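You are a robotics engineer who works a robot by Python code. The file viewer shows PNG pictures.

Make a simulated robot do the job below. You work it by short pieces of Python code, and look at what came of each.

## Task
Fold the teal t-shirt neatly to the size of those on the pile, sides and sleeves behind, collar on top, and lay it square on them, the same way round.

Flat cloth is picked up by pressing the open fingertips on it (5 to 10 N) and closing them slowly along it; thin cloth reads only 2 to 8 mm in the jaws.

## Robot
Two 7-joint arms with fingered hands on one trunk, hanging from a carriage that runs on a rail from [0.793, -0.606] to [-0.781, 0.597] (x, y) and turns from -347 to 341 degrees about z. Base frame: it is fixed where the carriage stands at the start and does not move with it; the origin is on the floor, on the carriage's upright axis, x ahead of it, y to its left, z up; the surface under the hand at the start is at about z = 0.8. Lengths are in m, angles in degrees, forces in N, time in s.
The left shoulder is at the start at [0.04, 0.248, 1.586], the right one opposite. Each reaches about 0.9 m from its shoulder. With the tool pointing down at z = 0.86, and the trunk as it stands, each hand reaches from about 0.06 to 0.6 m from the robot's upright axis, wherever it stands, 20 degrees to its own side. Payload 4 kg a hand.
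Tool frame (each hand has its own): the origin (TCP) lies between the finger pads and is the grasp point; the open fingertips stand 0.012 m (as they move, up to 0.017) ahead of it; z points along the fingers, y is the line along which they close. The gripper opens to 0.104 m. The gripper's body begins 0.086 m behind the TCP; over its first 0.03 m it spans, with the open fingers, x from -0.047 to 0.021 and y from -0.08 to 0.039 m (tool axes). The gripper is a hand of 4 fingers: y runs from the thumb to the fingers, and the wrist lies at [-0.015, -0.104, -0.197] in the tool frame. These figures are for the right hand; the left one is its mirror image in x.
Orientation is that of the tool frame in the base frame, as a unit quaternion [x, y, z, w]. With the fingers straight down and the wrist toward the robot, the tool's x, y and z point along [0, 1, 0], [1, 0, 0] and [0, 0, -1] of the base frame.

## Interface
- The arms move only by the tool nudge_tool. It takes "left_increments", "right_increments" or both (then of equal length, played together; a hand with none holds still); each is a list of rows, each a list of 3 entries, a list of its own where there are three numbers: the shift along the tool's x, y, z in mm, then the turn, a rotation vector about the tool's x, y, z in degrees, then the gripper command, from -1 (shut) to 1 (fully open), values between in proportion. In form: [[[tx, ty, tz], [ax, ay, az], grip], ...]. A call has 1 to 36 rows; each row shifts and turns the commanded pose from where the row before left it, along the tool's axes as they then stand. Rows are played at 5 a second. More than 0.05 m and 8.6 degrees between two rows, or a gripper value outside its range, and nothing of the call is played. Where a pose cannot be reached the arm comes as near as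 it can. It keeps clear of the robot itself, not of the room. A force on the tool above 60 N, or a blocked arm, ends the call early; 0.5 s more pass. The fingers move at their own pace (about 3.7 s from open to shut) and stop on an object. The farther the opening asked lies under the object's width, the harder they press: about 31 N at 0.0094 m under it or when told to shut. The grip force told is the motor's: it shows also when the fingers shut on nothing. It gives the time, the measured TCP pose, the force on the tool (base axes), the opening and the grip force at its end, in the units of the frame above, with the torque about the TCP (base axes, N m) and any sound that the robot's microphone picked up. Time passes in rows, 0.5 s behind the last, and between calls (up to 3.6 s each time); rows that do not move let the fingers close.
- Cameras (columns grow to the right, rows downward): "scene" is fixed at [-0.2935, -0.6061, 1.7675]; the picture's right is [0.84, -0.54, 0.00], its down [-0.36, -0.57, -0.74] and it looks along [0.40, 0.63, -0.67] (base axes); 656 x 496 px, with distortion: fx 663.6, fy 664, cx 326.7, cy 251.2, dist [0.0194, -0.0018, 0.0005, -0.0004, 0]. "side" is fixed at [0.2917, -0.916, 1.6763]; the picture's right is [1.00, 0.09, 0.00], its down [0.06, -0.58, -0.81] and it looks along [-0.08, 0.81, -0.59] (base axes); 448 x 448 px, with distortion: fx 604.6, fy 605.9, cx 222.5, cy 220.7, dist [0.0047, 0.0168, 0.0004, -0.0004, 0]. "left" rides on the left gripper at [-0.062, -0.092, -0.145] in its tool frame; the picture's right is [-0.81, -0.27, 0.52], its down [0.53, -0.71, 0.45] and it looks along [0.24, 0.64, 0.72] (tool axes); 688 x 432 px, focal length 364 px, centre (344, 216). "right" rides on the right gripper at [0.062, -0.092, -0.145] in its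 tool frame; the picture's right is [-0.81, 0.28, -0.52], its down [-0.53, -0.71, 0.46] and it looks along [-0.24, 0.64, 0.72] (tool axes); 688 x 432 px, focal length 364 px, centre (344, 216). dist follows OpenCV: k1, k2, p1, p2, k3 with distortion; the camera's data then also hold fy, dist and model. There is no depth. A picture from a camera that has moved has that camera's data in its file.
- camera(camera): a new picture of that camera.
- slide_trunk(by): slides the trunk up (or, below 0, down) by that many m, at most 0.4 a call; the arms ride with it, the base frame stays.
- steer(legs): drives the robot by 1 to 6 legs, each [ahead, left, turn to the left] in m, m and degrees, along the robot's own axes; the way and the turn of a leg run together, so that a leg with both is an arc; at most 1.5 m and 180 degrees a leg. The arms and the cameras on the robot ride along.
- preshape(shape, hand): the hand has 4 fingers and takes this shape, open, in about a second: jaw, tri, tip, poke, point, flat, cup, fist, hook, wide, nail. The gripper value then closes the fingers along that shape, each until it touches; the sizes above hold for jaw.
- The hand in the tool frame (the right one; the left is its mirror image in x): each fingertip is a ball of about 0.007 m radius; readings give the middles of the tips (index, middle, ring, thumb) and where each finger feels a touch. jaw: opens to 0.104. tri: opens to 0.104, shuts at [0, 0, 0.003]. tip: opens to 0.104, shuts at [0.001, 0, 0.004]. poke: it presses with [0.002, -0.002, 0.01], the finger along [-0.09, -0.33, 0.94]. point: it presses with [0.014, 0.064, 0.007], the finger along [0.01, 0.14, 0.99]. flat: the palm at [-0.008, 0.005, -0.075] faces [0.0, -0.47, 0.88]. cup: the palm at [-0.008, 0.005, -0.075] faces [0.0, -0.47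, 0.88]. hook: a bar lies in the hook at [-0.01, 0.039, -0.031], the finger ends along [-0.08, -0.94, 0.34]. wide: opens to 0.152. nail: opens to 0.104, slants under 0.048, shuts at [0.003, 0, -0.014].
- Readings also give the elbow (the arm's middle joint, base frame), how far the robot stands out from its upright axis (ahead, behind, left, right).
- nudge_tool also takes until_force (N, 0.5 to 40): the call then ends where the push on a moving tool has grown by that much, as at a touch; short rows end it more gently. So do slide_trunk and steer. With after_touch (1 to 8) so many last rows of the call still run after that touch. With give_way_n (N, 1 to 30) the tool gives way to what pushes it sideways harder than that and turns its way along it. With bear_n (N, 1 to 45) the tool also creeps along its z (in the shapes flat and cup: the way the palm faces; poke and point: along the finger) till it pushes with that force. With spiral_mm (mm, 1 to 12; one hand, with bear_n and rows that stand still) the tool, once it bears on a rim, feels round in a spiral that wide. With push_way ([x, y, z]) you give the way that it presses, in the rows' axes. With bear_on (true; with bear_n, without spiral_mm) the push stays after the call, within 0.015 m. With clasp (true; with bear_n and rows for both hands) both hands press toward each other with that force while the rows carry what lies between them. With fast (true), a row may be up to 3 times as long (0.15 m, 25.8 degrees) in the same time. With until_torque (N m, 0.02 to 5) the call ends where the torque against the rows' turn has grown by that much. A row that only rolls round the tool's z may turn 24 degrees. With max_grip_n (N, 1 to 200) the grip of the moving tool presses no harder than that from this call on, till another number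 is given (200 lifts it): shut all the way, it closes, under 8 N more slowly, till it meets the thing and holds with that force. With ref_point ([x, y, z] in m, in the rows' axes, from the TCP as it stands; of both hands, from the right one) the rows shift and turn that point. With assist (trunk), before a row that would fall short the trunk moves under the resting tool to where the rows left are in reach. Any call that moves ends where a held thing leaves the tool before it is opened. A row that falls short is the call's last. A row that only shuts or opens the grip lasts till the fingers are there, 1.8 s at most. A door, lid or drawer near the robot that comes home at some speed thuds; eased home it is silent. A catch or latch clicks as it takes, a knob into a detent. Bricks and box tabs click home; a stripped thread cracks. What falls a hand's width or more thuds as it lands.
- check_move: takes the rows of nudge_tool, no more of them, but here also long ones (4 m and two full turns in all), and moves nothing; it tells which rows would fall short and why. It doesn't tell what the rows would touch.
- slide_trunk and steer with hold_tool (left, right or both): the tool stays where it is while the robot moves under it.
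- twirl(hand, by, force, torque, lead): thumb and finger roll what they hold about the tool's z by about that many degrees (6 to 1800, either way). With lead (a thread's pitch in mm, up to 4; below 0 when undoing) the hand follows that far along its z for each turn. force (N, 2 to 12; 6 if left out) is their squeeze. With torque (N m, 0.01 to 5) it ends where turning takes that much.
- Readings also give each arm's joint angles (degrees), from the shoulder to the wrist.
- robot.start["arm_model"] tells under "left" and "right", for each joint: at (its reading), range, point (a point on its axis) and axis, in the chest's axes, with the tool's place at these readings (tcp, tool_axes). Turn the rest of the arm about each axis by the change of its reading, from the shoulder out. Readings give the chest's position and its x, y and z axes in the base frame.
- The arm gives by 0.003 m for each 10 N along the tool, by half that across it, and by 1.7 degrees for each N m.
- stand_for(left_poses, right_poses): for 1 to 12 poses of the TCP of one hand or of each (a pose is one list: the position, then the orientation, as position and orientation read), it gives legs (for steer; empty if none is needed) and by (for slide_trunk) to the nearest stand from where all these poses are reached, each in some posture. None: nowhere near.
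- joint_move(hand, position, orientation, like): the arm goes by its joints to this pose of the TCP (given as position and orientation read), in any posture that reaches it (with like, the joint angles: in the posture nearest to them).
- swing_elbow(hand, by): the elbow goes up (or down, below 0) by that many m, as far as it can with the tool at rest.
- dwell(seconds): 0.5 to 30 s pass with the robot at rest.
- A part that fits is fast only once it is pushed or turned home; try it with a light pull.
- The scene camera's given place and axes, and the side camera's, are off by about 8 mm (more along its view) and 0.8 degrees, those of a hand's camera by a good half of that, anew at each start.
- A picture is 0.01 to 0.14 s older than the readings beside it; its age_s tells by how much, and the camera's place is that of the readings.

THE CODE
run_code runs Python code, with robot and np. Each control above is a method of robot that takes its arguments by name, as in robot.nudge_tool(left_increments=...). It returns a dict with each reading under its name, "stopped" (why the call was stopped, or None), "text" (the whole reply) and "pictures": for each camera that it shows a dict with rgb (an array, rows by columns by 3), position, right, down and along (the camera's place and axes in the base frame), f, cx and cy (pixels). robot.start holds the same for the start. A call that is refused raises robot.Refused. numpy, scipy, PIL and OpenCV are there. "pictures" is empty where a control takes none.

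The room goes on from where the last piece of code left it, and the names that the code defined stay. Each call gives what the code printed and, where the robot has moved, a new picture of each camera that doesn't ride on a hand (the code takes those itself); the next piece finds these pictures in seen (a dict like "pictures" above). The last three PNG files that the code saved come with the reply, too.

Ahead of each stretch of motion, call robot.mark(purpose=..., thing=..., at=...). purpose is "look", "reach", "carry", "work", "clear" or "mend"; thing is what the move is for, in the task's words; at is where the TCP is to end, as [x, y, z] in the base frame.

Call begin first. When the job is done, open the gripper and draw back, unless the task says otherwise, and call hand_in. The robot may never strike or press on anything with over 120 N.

Request:
begin()

```text
The code runs in /workdir/runs/start0.
t: 0.0
left_position: [0.3596, 0.142, 1.1225]
left_orientation: [0.707, 0.707, -0.004, 0.0]
left_ft_force: [0.0, 0.0, 0.0]
left_wrist_torque: [0.0, 0.0, 0.0]
left_opening: 0.1035
left_grip_force: 0.0
left_shape: jaw
left_fingertips: [[-0.0062, 0.0581, 0.0028], [0.011, 0.059, 0.0045], [0.028, 0.0602, 0.0003], [0.0004, -0.0584, 0.002]]
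left_joint angles: [-23.1, 13.5, -22.5, 127.6, -13.6, -68.2, 28.2]
left_elbow: [-0.058, 0.3131, 1.2821]
right_position: [0.4317, -0.2607, 1.0197]
right_orientation: [0.707, 0.707, -0.002, -0.001]
right_ft_force: [0.0, 0.0, 0.0]
right_wrist_torque: [0.0, 0.0, 0.0]
right_opening: 0.1038
right_grip_force: 0.1
right_shape: jaw
right_fingertips: [[0.0053, 0.0582, 0.0028], [-0.0107, 0.059, 0.004], [-0.0285, 0.0596, -0.0005], [-0.0006, -0.0597, 0.0019]]
right_joint angles: [-0.7, 45.7, -39.7, 103.1, 3.8, -46.9, 54.9]
right_elbow: [0.0611, -0.4672, 1.3449]
trunk travel left (down, up): [-0.708, 0.055]
robot x, y, heading: [-0.0024, -0.0008, 0.3]
stands out: [0.51, 0.13, 0.38, 0.55]
chest position: [0.0, -0.0002, 1.5863]
chest axes: [[1.0, 0.0, 0.0], [0.0, 1.0, 0.0], [0.0, 0.0, 1.0]]
at 0 s; pictures: scene, side
```

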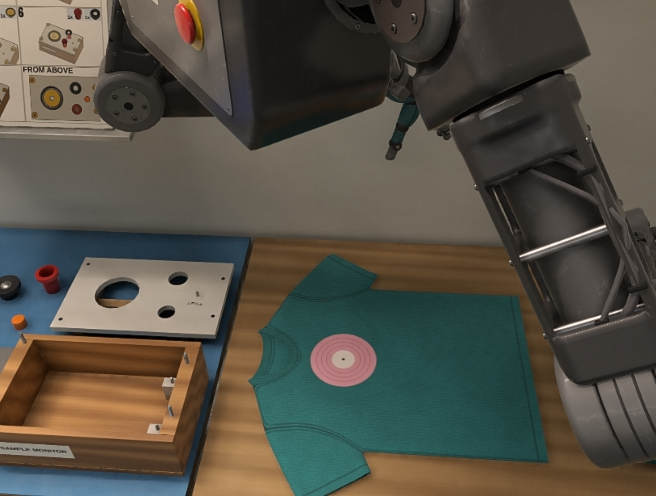

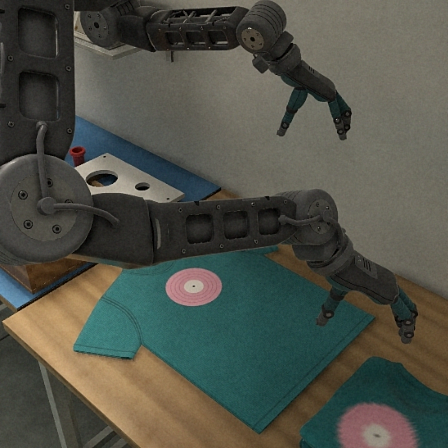

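```python
from PIL import Image
import cv2, json
print(robot.start.keys())
print(robot.start['arm_model'])
P={}
for c in ['scene','side','left','right']:
    r=robot.camera(camera=c)
    p=r['pictures'][c]; P[c]=p
    print(c,{k:v for k,v in p.items() if k!='rgb'})
def save(p,name,s=2):
    im=p['rgb'] if isinstance(p,dict) else p
    Image.fromarray(cv2.resize(np.asarray(im).astype(np.uint8),None,fx=s,fy=s,interpolation=cv2.INTER_CUBIC)).save(name)
save(P['left'],'l.png');save(P['right'],'r.png');save(P['side'],'side.png',2.5);save(P['scene'],'scene.png',2)
```

```text
dict_keys(['stopped', 'text', 't', 'left_position', 'left_orientation', 'left_ft_force', 'left_wrist_torque', 'left_opening', 'left_grip_force', 'left_shape', 'left_fingertips', 'left_joint angles', 'left_elbow', 'right_position', 'right_orientation', 'right_ft_force', 'right_wrist_torque', 'right_opening', 'right_grip_force', 'right_shape', 'right_fingertips', 'right_joint angles', 'right_elbow', 'trunk travel left (down, up)', 'robot x, y, heading', 'stands out', 'chest position', 'chest axes', 'pictures', 'arm_model'])
{'left': {'at': [-23.06, 13.54, -22.47, 127.58, -13.59, -68.2, 28.18], 'range': [[-66.0, 170.0], [-23.0, 147.0], [-147.0, 147.0], [2.0, 144.0], [-164.0, 164.0], [-115.0, 115.0], [-172.0, 172.0]], 'point': [[0.04, 0.1765, 0.0], [0.04, 0.2483, 0.0], [0.0029, 0.2711, -0.0871], [-0.0585, 0.3128, -0.3039], [0.0463, 0.2624, -0.3123], [0.2563, 0.1579, -0.2661], [0.2892, 0.1577, -0.3101]], 'axis': [[0.0, -1.0, 0.0], [0.9201, 0.0, -0.3916], [0.3807, -0.2342, 0.8945], [-0.4364, -0.8984, -0.0494], [-0.8783, 0.4373, -0.1934], [-0.3782, -0.8829, -0.2783], [-0.5977, 0.0033, 0.8017]], 'slides': [False, False, False, False, False, False, False], 'tcp': [0.3597, 0.142, -0.4638], 'tool_axes': [[-0.0003,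 1.0, -0.0044], [1.0, 0.0003, -0.0051], [-0.0051, -0.0044, -1.0]]}, 'right': {'at': [-0.67, 45.72, -39.73, 103.13, 3.76, -46.95, 54.86], 'range': [[-66.0, 170.0], [-23.0, 147.0], [-147.0, 147.0], [2.0, 144.0], [-164.0, 164.0], [-115.0, 115.0], [-172.0, 172.0]], 'point': [[0.04, -0.1765, 0.0], [0.04, -0.2483, 0.0], [0.0392, -0.318, -0.0679], [0.0608, -0.4668, -0.2409], [0.1498, -0.418, -0.2983], [0.328, -0.2753, -0.369], [0.361, -0.2753, -0.413]], 'axis': [[0.0, -1.0, 0.0], [-0.9999, 0.0, 0.0117], [-0.0081, -0.7159, -0.6981], [0.6455, -0.537, 0.5431], [0.7456, 0.5972, -0.2958], [0.655, -0.5749, 0.4904], [0.5987, -0.0011, -0.8009]], 'slides': [False, False, False, False, False, False, False], 'tcp': [0.4317, -0.2605, -0.5667], 'tool_axes': [[0.0001, 1.0, -0.0013], [1.0, -0.0001, -0.0038], [-0.0038, -0.0013, -1.0]]}}
scene {'position': array([-0.2935, -0.6061,  1.7675]), 'right': array([ 0.8434, -0.5373,  0.    ]), 'down': array([-0.3601, -0.5652, -0.7422]), 'along': array([ 0.3988,  0.626 , -0.6701]), 'f': 663.6, 'cx': 326.7, 'cy': 251.2, 'fy': 664.0, 'dist': array([ 0.0194, -0.0018,  0.0005, -0.0004,  0.    ]), 'model': 'radial', 'age_s': 0.031}
side {'position': array([ 0.2917, -0.916 ,  1.6763]), 'right': array([0.9955, 0.0948, 0.    ]), 'down': array([ 0.0556, -0.5838, -0.81  ]), 'along': array([-0.0768,  0.8064, -0.5864]), 'f': 604.6, 'cx': 222.5, 'cy': 220.7, 'fy': 605.9, 'dist': array([ 0.0047,  0.0168,  0.0004, -0.0004,  0.    ]), 'model': 'radial', 'age_s': 0.031}
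left {'position': array([0.269, 0.081, 1.267]), 'right': array([-0.2775, -0.8121, -0.5132]), 'down': array([-0.7166,  0.5308, -0.4525]), 'along': array([ 0.6399,  0.2422, -0.7293]), 'f': 364.4, 'cx': 344.0, 'cy': 216.0, 'age_s': 0.041}
right {'position': array([ 0.3404, -0.1975,  1.1647]), 'right': array([ 0.278 , -0.8103,  0.5158]), 'down': array([-0.7152, -0.5331, -0.4519]), 'along': array([ 0.6413, -0.2433, -0.7277]), 'f': 364.4, 'cx': 344.0, 'cy': 216.0, 'age_s': 0.027}
at 0 s; pictures: r.png, side.png, scene.png
```

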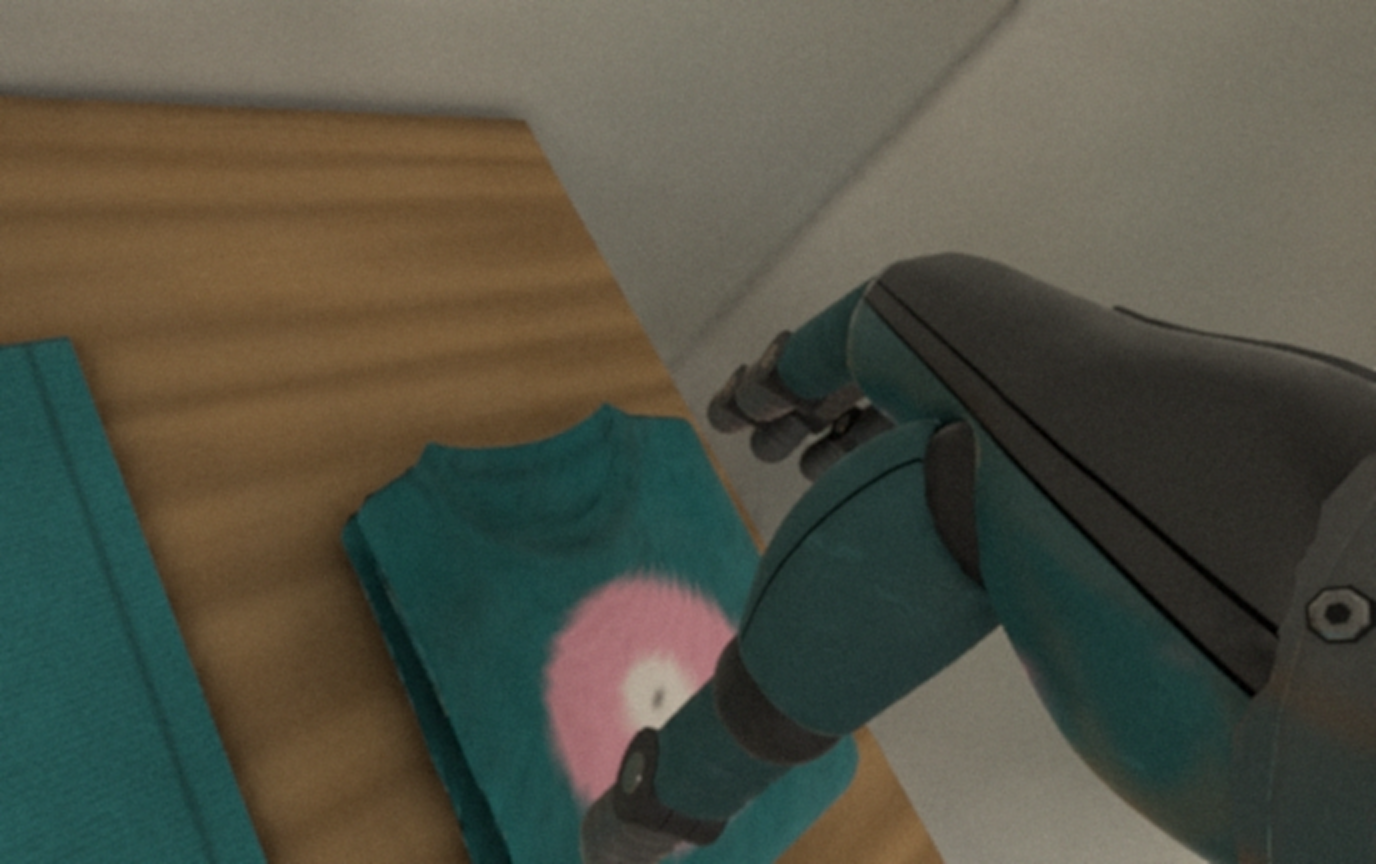

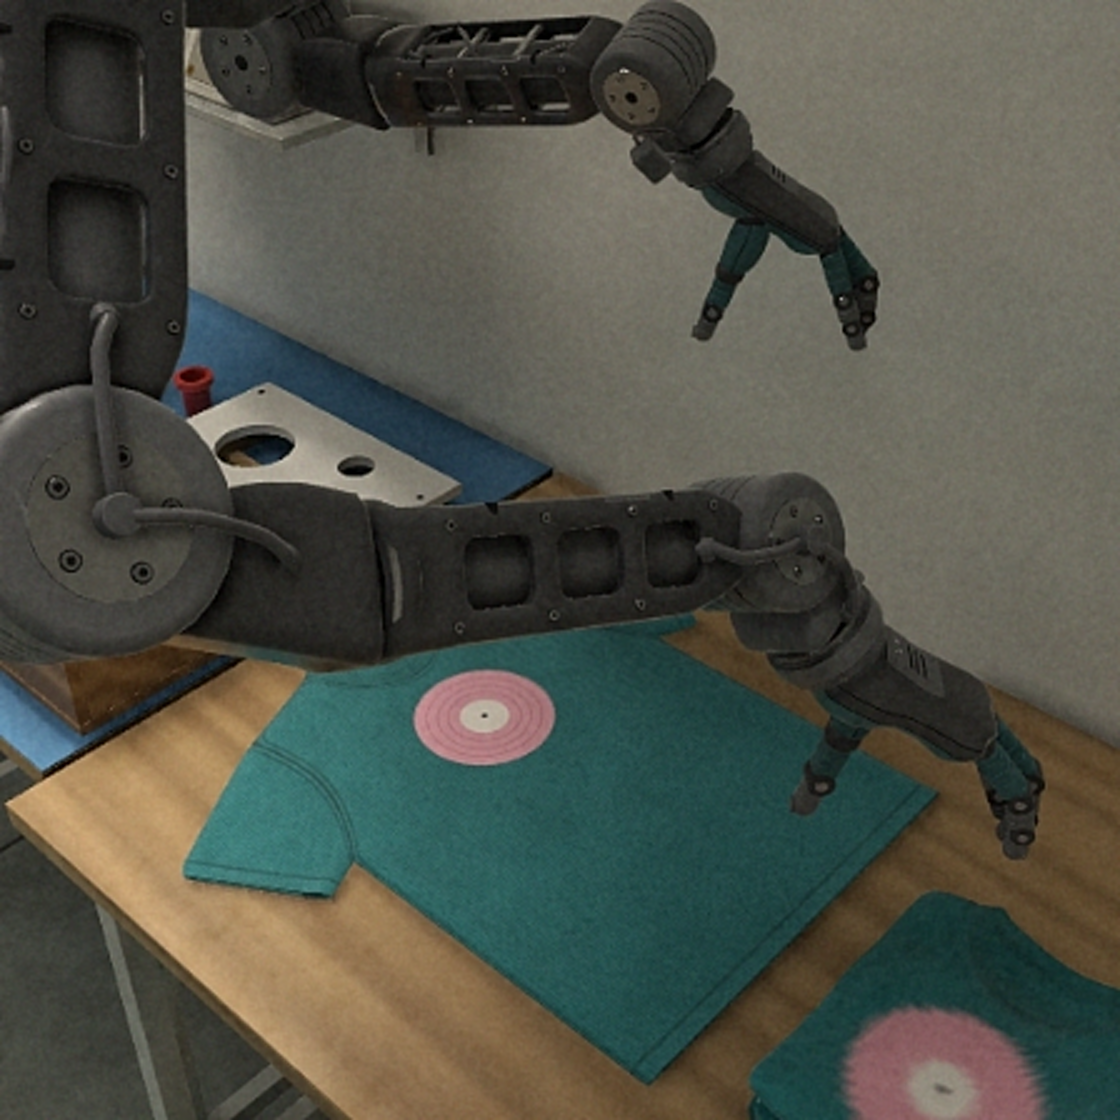

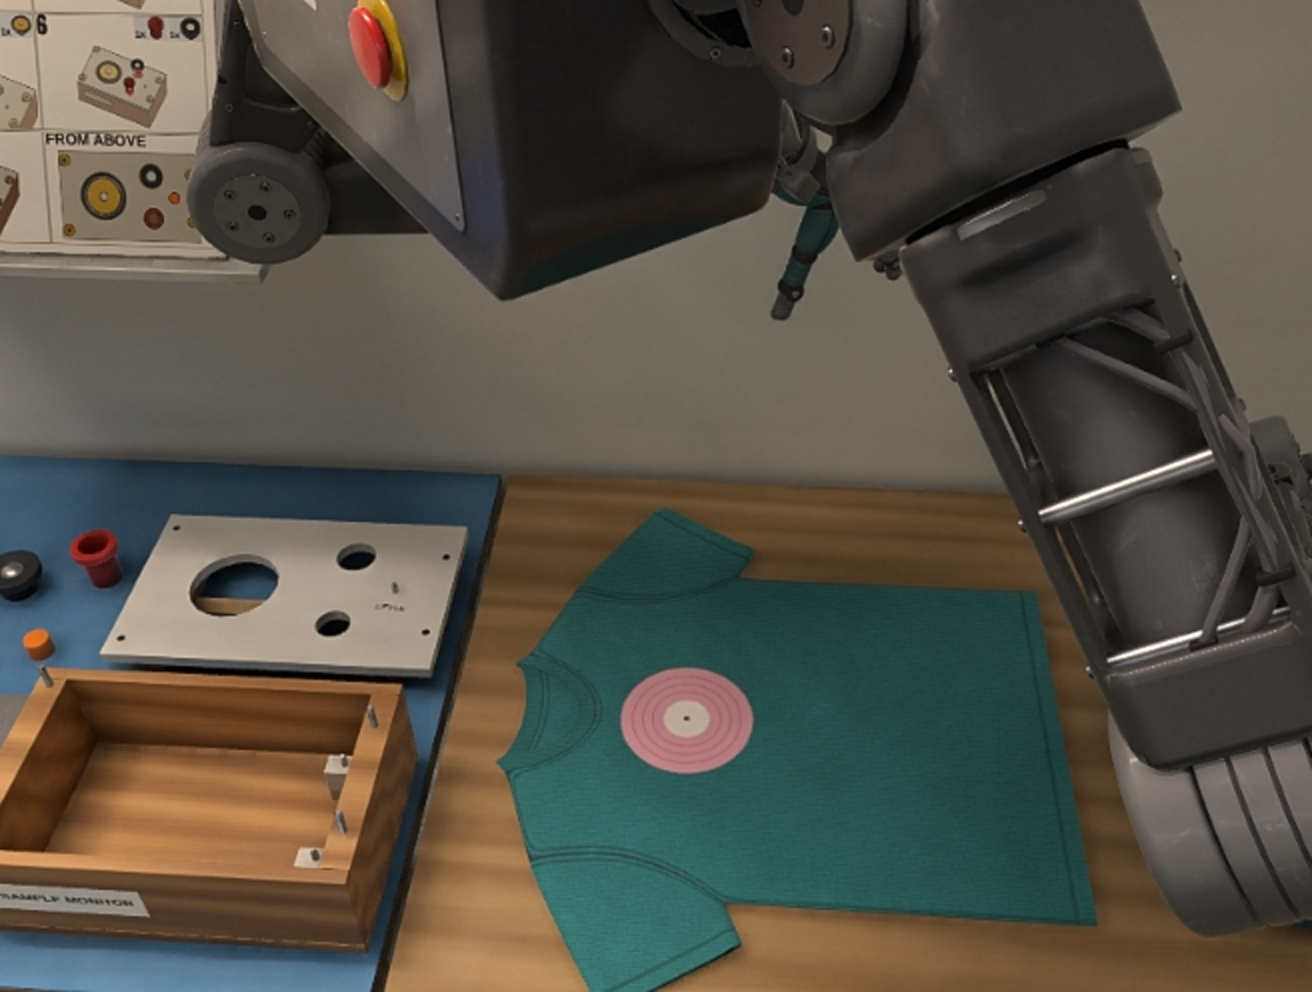

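```python
def proj(p,X):
    X=np.asarray(X,float); d=X-p['position']
    x=d@p['right']; y=d@p['down']; z=d@p['along']
    z=np.where(z>1e-3,z,np.nan)
    x=x/z;y=y/z
    if 'dist' in p:
        k1,k2,p1,p2,k3=p['dist']; r2=x*x+y*y
        f=1+k1*r2+k2*r2**2+k3*r2**3
        x,y=x*f+2*p1*x*y+p2*(r2+2*x*x), y*f+p1*(r2+2*y*y)+2*p2*x*y
    return np.stack([p['cx']+p['f']*x,p['cy']+p.get('fy',p['f'])*y],-1)
def ray(p,px):
    K=np.array([[p['f'],0,p['cx']],[0,p.get('fy',p['f']),p['cy']],[0,0,1]])
    q=cv2.undistortPoints(np.array([[px]],float),K,np.array(p.get('dist',np.zeros(5)),float))[0,0]
    d=p['along']+q[0]*p['right']+q[1]*p['down']; return d/np.linalg.norm(d)
def hit(p,px,z=0.8):
    d=ray(p,px); return p['position']+d*(z-p['position'][2])/d[2]
U=np.array([1.574,-1.203,0]);U/=np.linalg.norm(U);V=np.array([-U[1],U[0],0]);Z=np.array([0,0,1.])
def W(u,v,z): return u*U+v*V+z*Z
def T(X): X=np.asarray(X); return np.array([X@U,X@V,X[2]])
def ortho(p,z=0.8,ur=(-0.45,0.85),vr=(-0.15,0.75),s=1000,grid=True):
    us=np.arange(ur[0],ur[1],1/s); vs=np.arange(vr[1],vr[0],-1/s)
    uu,vv=np.meshgrid(us,vs)
    X=uu[...,None]*U+vv[...,None]*V+z*Z
    q=np.nan_to_num(proj(p,X),nan=-100).astype(np.float32)
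    im=cv2.remap(np.asarray(p['rgb']).astype(np.uint8),q[...,0],q[...,1],cv2.INTER_CUBIC)
    im=np.clip(im*1.4,0,255).astype(np.uint8)
    if grid:
        ov=im.copy()
        for u in np.arange(np.ceil(ur[0]*10)/10,ur[1],0.1):
            x=int(round((u-ur[0])*s)); cv2.line(ov,(x,0),(x,im.shape[0]),(255,255,255),1); cv2.putText(im,'%.1f'%u,(x+2,12),0,0.45,(255,255,0),1);cv2.putText(ov,'%.1f'%u,(x+2,12),0,0.45,(255,255,0),1)
        for v in np.arange(np.ceil(vr[0]*10)/10,vr[1],0.1):
            y=int(round((vr[1]-v)*s)); cv2.line(ov,(0,y),(im.shape[1],y),(255,255,255),1); cv2.putText(im,'%.1f'%v,(2,y-2),0,0.45,(255,255,0),1);cv2.putText(ov,'%.1f'%v,(2,y-2),0,0.45,(255,255,0),1)
        im=cv2.addWeighted(im,0.75,ov,0.25,0)
    return im
print(U,V,np.degrees(np.arctan2(U[1],U[0])))
for c in ['scene','side','right']:
    Image.fromarray(ortho(P[c])).save('o_%s.png'%c)
```

```text
[ 0.79451541 -0.60724399  0.        ] [0.60724399 0.79451541 0.        ] -37.39049110883616
at 0 s; pictures: o_scene.png, o_side.png, o_right.png
```

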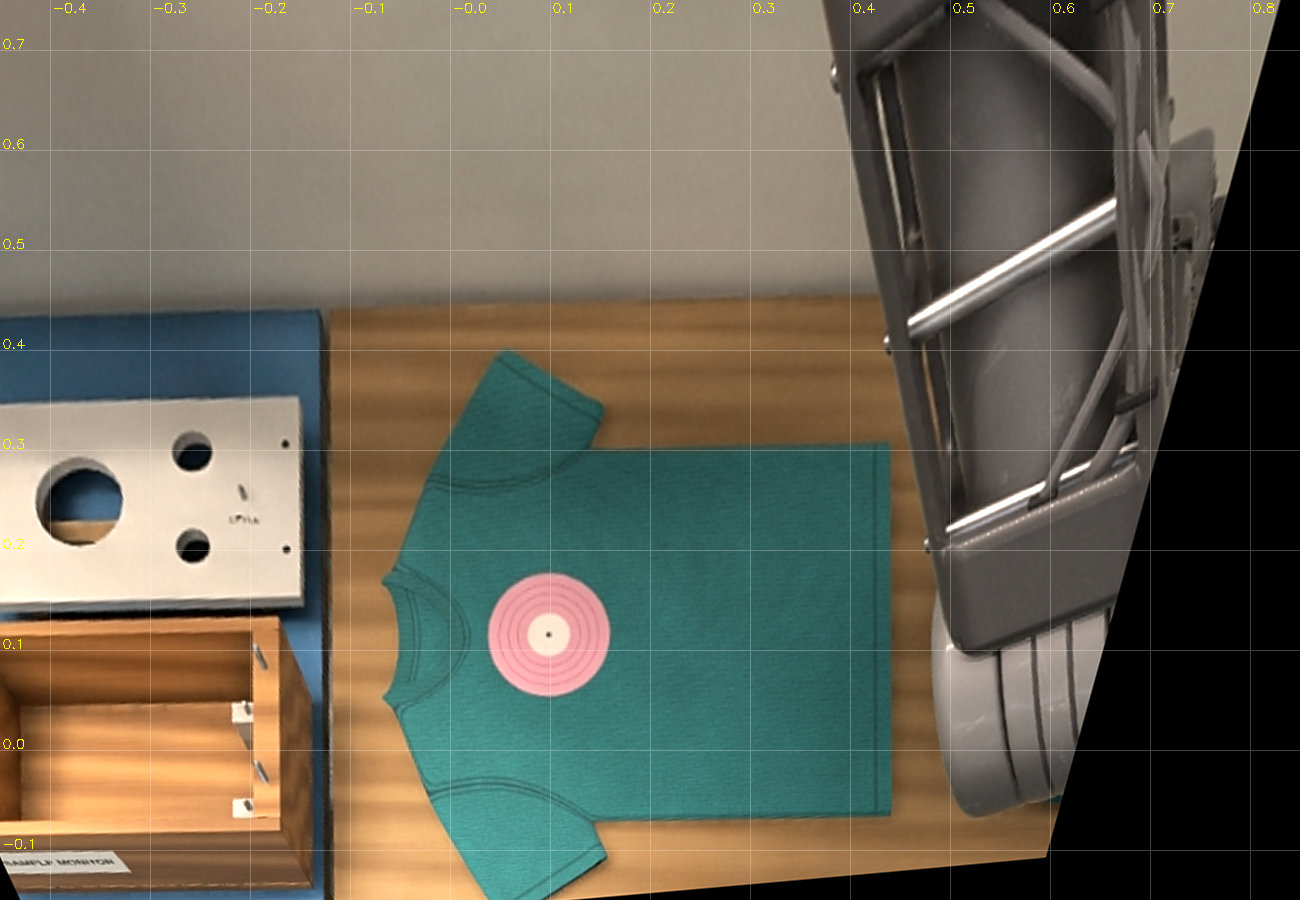

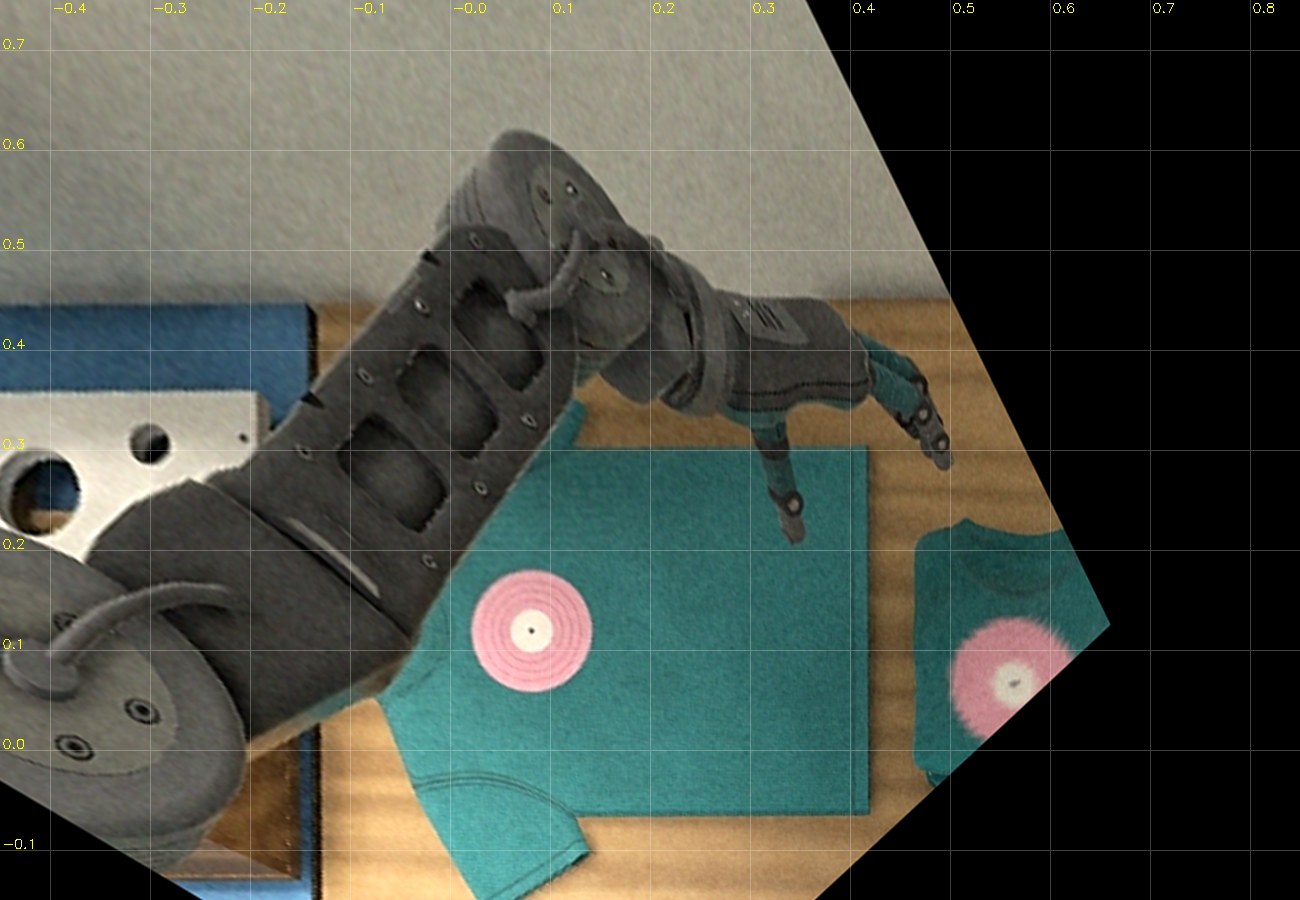

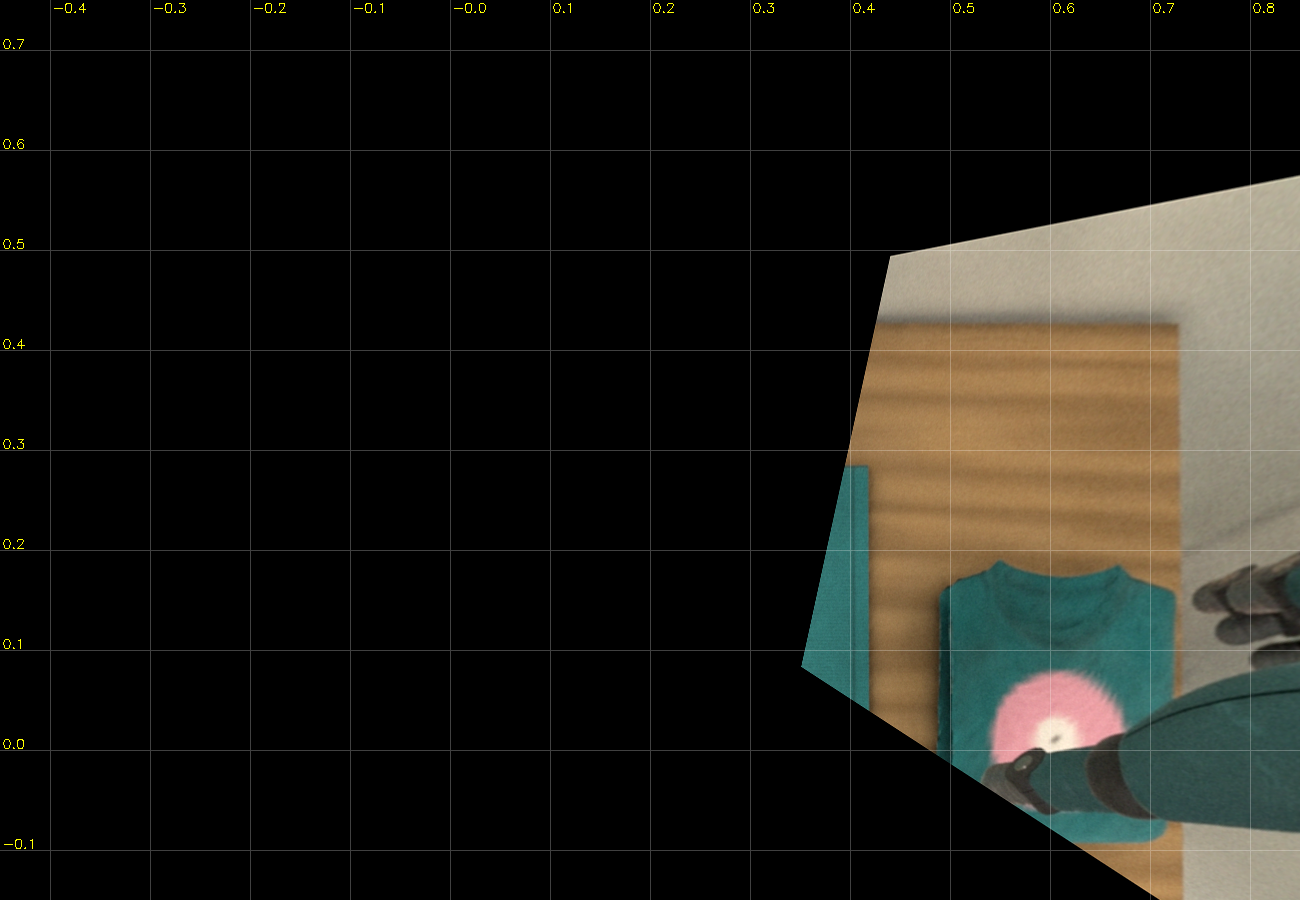

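View /workdir/runs/start0/l.png

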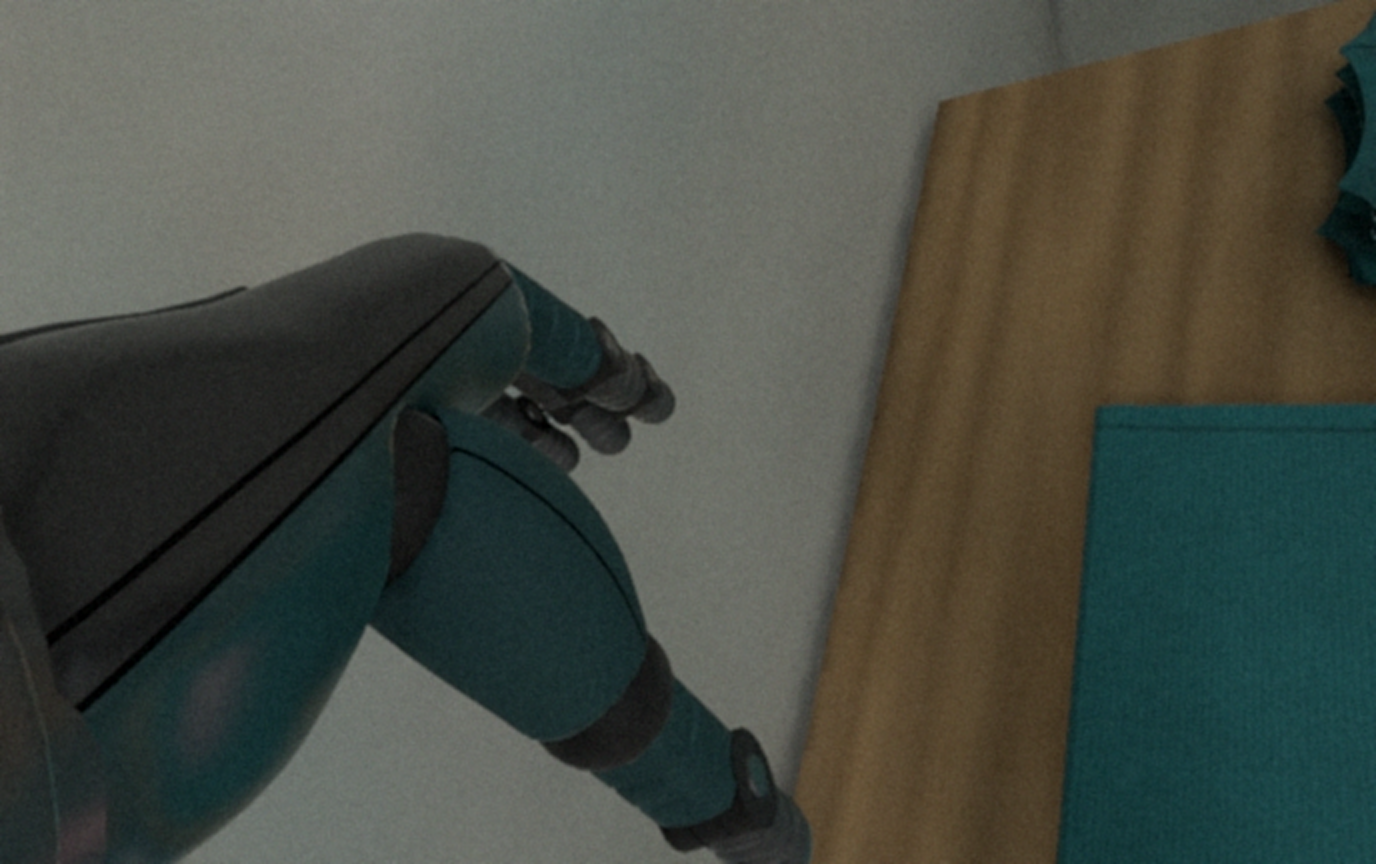

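```python
def crops(items,name,r=16,s=8,cols=5,gain=1.5):
    tiles=[]
    for p,(x,y),lab in items:
        im=np.asarray(p['rgb']).astype(np.float32)
        M=np.array([[1/s,0,x-r],[0,1/s,y-r]],np.float32)
        t=cv2.warpAffine(im,M,(2*r*s,2*r*s),flags=cv2.INTER_CUBIC|cv2.WARP_INVERSE_MAP)
        t=np.clip(t*gain,0,255).astype(np.uint8).copy()
        cv2.drawMarker(t,(r*s,r*s),(255,0,0),cv2.MARKER_CROSS,12,1)
        cv2.putText(t,lab,(2,14),0,0.45,(255,255,0),1); t[-1]=255;t[:,-1]=255
        tiles.append(t)
    while len(tiles)%cols: tiles.append(np.zeros_like(tiles[0]))
    Image.fromarray(np.vstack([np.hstack(tiles[i:i+cols]) for i in range(0,len(tiles),cols)])).save(name)
from scipy.spatial.transform import Rotation as Rot
def tips(r,h):
    R=Rot.from_quat(r[h+'_orientation']).as_matrix()
    return np.array(r[h+'_position'])+np.array(r[h+'_fingertips'])@R.T
S0=robot.start
obs={'print':{'scene':(343,358.8),'side':(193.3,285.8)},
'hemfar':{'scene':(518.5,295.5),'side':(374.5,316.8),'right':(35,168.5),'left':(548,202.5)},
'hemnear':{'scene':(547.5,462),'side':(259.5,433.5)},
'nsl':{'scene':(370.5,471.5),'side':(132.5,358)},
'narm':{'scene':(363.5,451),'side':(141,345)},
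'fsl':{'scene':(376.5,275),'side':(277.5,250)},
'tcorner':{'right':(262.5,60),'left':(469.5,50)},
'pileprint':{'right':(328.5,348),'side':(376.5,435)},
}
it=[(P[c],q,k+' '+c) for k,d in obs.items() for c,q in d.items()]
crops(it,'c1.png')
it=[]
for c in ['scene','side','left','right']:
    for h in ['left','right']:
        for i,t in enumerate(tips(S0,h)):
            q=proj(P[c],t)
            H_,W_=P[c]['rgb'].shape[:2]
            if 0<q[0]<W_ and 0<q[1]<H_+10 and i in(0,2,3): it.append((P[c],q,'%s %s%d %.0f,%.0f'%(c,h[0],i,q[0],q[1])))
crops(it,'c2.png',r=32,s=4)
```

```text
at 0 s; pictures: c1.png, c2.png
```

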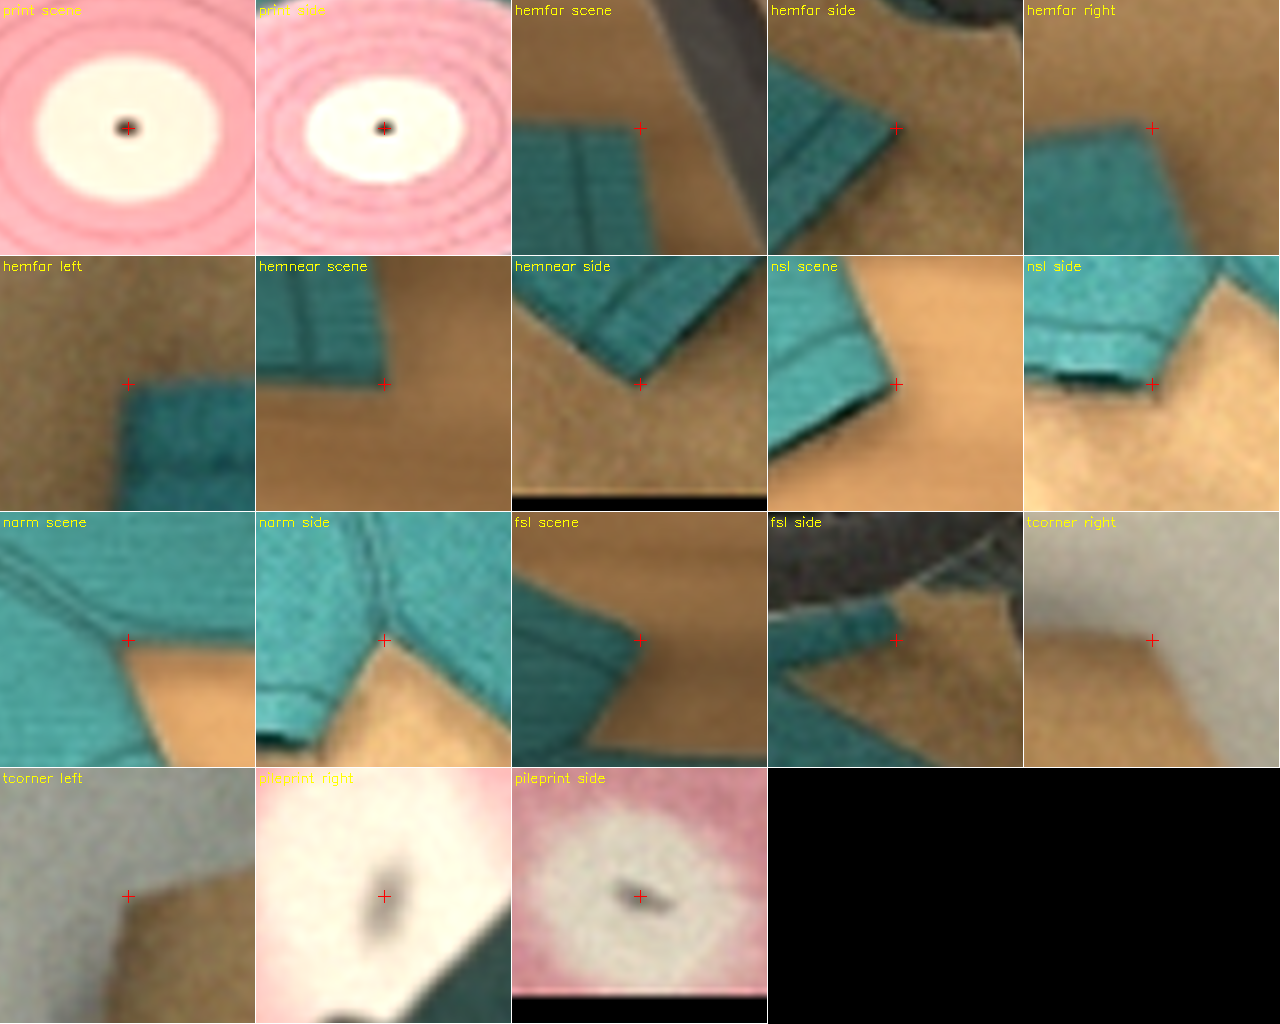

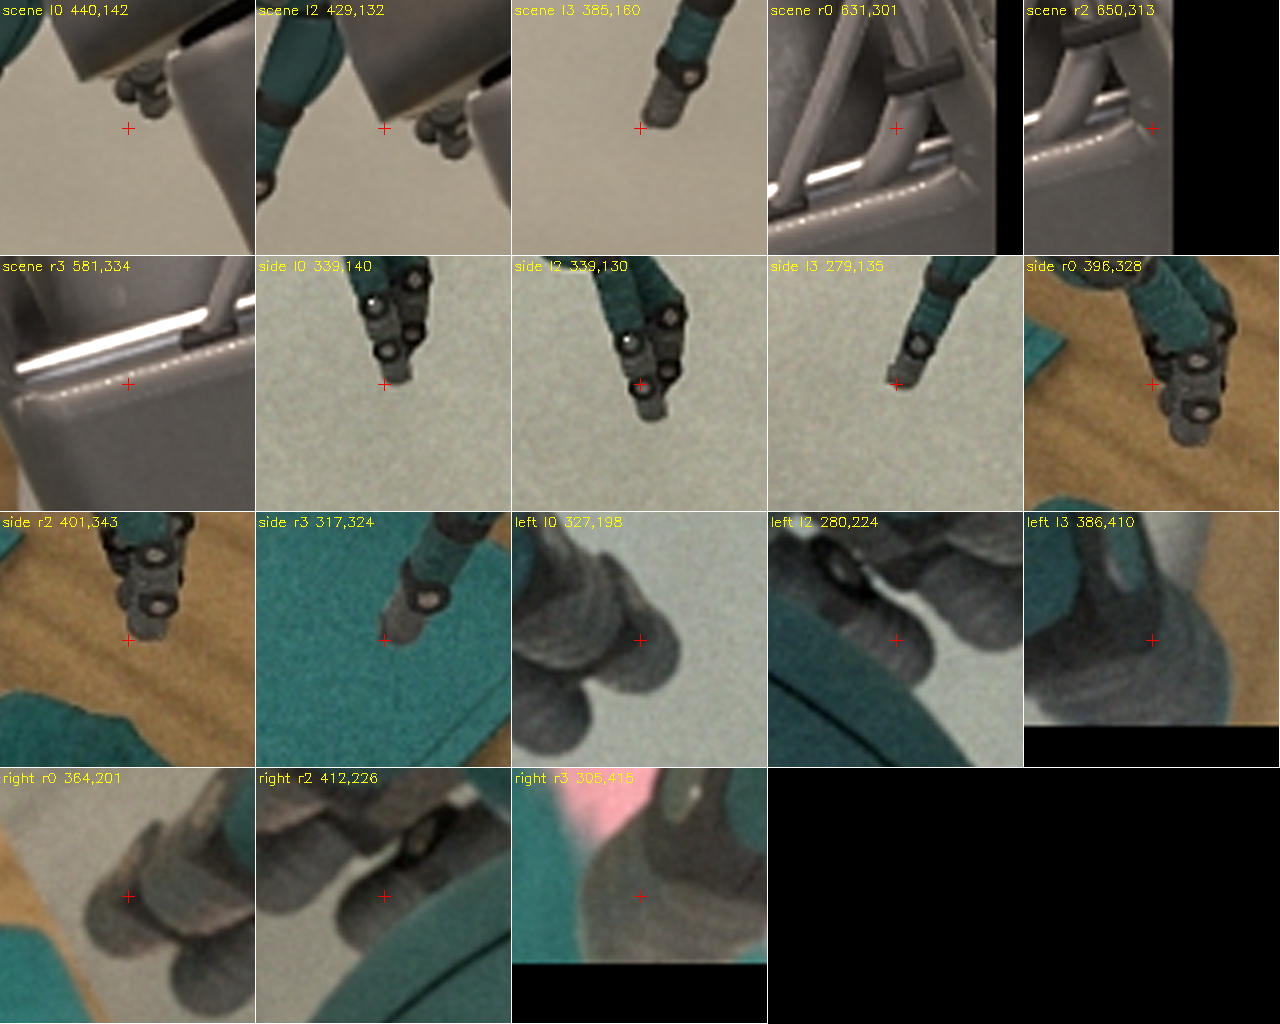

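```python
from scipy.optimize import least_squares
obs={'print':{'scene':(342.8,358.7),'side':(193.3,285.8)},
'hemfar':{'scene':(518.3,295.2),'side':(374.7,316.5),'right':(34.3,167.7),'left':(547.8,202.3)},
'hemnear':{'scene':(547.8,462),'side':(259.5,433.3)},
'nsl':{'scene':(370.3,471.5),'side':(132.8,358)},
'narm':{'scene':(362.7,452),'side':(141,345)},
'fsl':{'scene':(376.7,275),'side':(277.8,249.5)},
'tcorner':{'right':(262.3,60),'left':(469.4,50)},
'pileprint':{'right':(328.7,348.5),'side':(376.7,435.2)}}
tl=tips(S0,'left');tr=tips(S0,'right')
def pp(c,X,d): return proj(P[c],X)+np.array(d)
known=[('scene',tl[3],pp('scene',tl[3],(5.2,-4))),('scene',tl[0],pp('scene',tl[0],(6.3,-6))),
('side',tl[3],pp('side',tl[3],(1.6,-2.6))),('side',tl[0],pp('side',tl[0],(3,-3.5))),('side',tr[3],pp('side',tr[3],(3.8,-3.5))),('side',tr[2],pp('side',tr[2],(4.5,-4.2))),
('left',tl[0],pp('left',tl[0],(-1,2.5))),('right',tr[0],pp('right',tr[0],(-0.5,4.5)))]
cams=['scene','side','left','right']
def adj(p,x):
    q=dict(p); R=Rot.from_rotvec(x[:3]).as_matrix()
    B=np.stack([p['right'],p['down'],p['along']],1); u_,s_,vt=np.linalg.svd(B); B=u_@vt
    B2=B@R
    q['right'],q['down'],q['along']=B2.T; q['position']=p['position']+B@x[3:6]; return q
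names=list(obs)
def res(x):
    C={c:adj(P[c],x[6*i:6*i+6]) for i,c in enumerate(cams)}
    zt=x[24]; pts=x[25:].reshape(-1,3); r=[]
    for i,c in enumerate(cams):
        k=1 if i<2 else 0.65
        r+=list(x[6*i:6*i+3]/np.radians(0.5*k)); r+=list(x[6*i+3:6*i+6]/(np.array([.005,.005,.009])*k))
    for n,X in zip(names,pts):
        for c,q in obs[n].items(): r+=list((proj(C[c],X)-q)/0.5)
        if n=='tcorner': r.append((X[2]-zt)/0.001)
        elif n!='pileprint': r.append((X[2]-zt-0.004)/0.0015)
    for c,X,q in known: r+=list((proj(C[c],X)-q)/(2.2 if c in('scene','side') else 4))
    r.append((zt-0.8)/0.02)
    return np.array(r)
x0=np.r_[np.zeros(24),0.8,np.concatenate([hit(P[list(obs[n])[0]],list(obs[n].values())[0]) for n in names])]
sol=least_squares(res,x0); x=sol.x
np.set_printoptions(precision=4,suppress=True,linewidth=150)
print(sol.cost,x[24],np.sqrt(np.diag(np.linalg.inv(sol.jac.T@sol.jac)))[24:31]); 
CAL={c:x[6*i:6*i+6] for i,c in enumerate(cams)}
for c in cams: print(c,np.degrees(CAL[c][:3]),CAL[c][3:])
for n,X in zip(names,x[25:].reshape(-1,3)): print(n,T(X))
ZT=x[24]
C={c:adj(P[c],CAL[c]) for c in cams}
zp=x[-1]
Image.fromarray(ortho(C['scene'],ZT+.004,ur=(-0.2,0.6),vr=(-0.25,0.5),s=1400)).save('o1.png')
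Image.fromarray(ortho(C['side'],ZT+.004,ur=(-0.2,0.7),vr=(-0.3,0.5),s=1300)).save('o2.png')
Image.fromarray(np.hstack([ortho(C[c],zp,ur=(0.4,0.8),vr=(-0.15,0.3),s=1300) for c in ['right','side','left']])).save('o3.png')
```

```text
7.291622706553719 0.7990623529322759 [0.0032 0.0021 0.0032 0.0034 0.0022 0.002  0.0031]
scene [-0.339  -0.5906  0.6874] [-0.0003 -0.0006  0.0099]
side [-0.1667 -0.1506  0.2897] [-0.0036  0.0013 -0.0052]
left [-0.2468 -0.0067 -0.0761] [ 0.0006 -0.0018  0.0045]
right [0.1662 0.141  0.1767] [ 0.0005 -0.0024 -0.0025]
print [0.0836 0.1057 0.8031]
hemfar [0.4188 0.2881 0.8034]
hemnear [ 0.4195 -0.0746  0.8026]
nsl [ 0.1414 -0.1125  0.8031]
narm [ 0.128  -0.0801  0.8031]
fsl [0.1388 0.3263 0.8027]
tcorner [0.7354 0.4341 0.7993]
pileprint [0.577  0.0188 0.852 ]
at 0 s; pictures: o1.png, o2.png, o3.png
```

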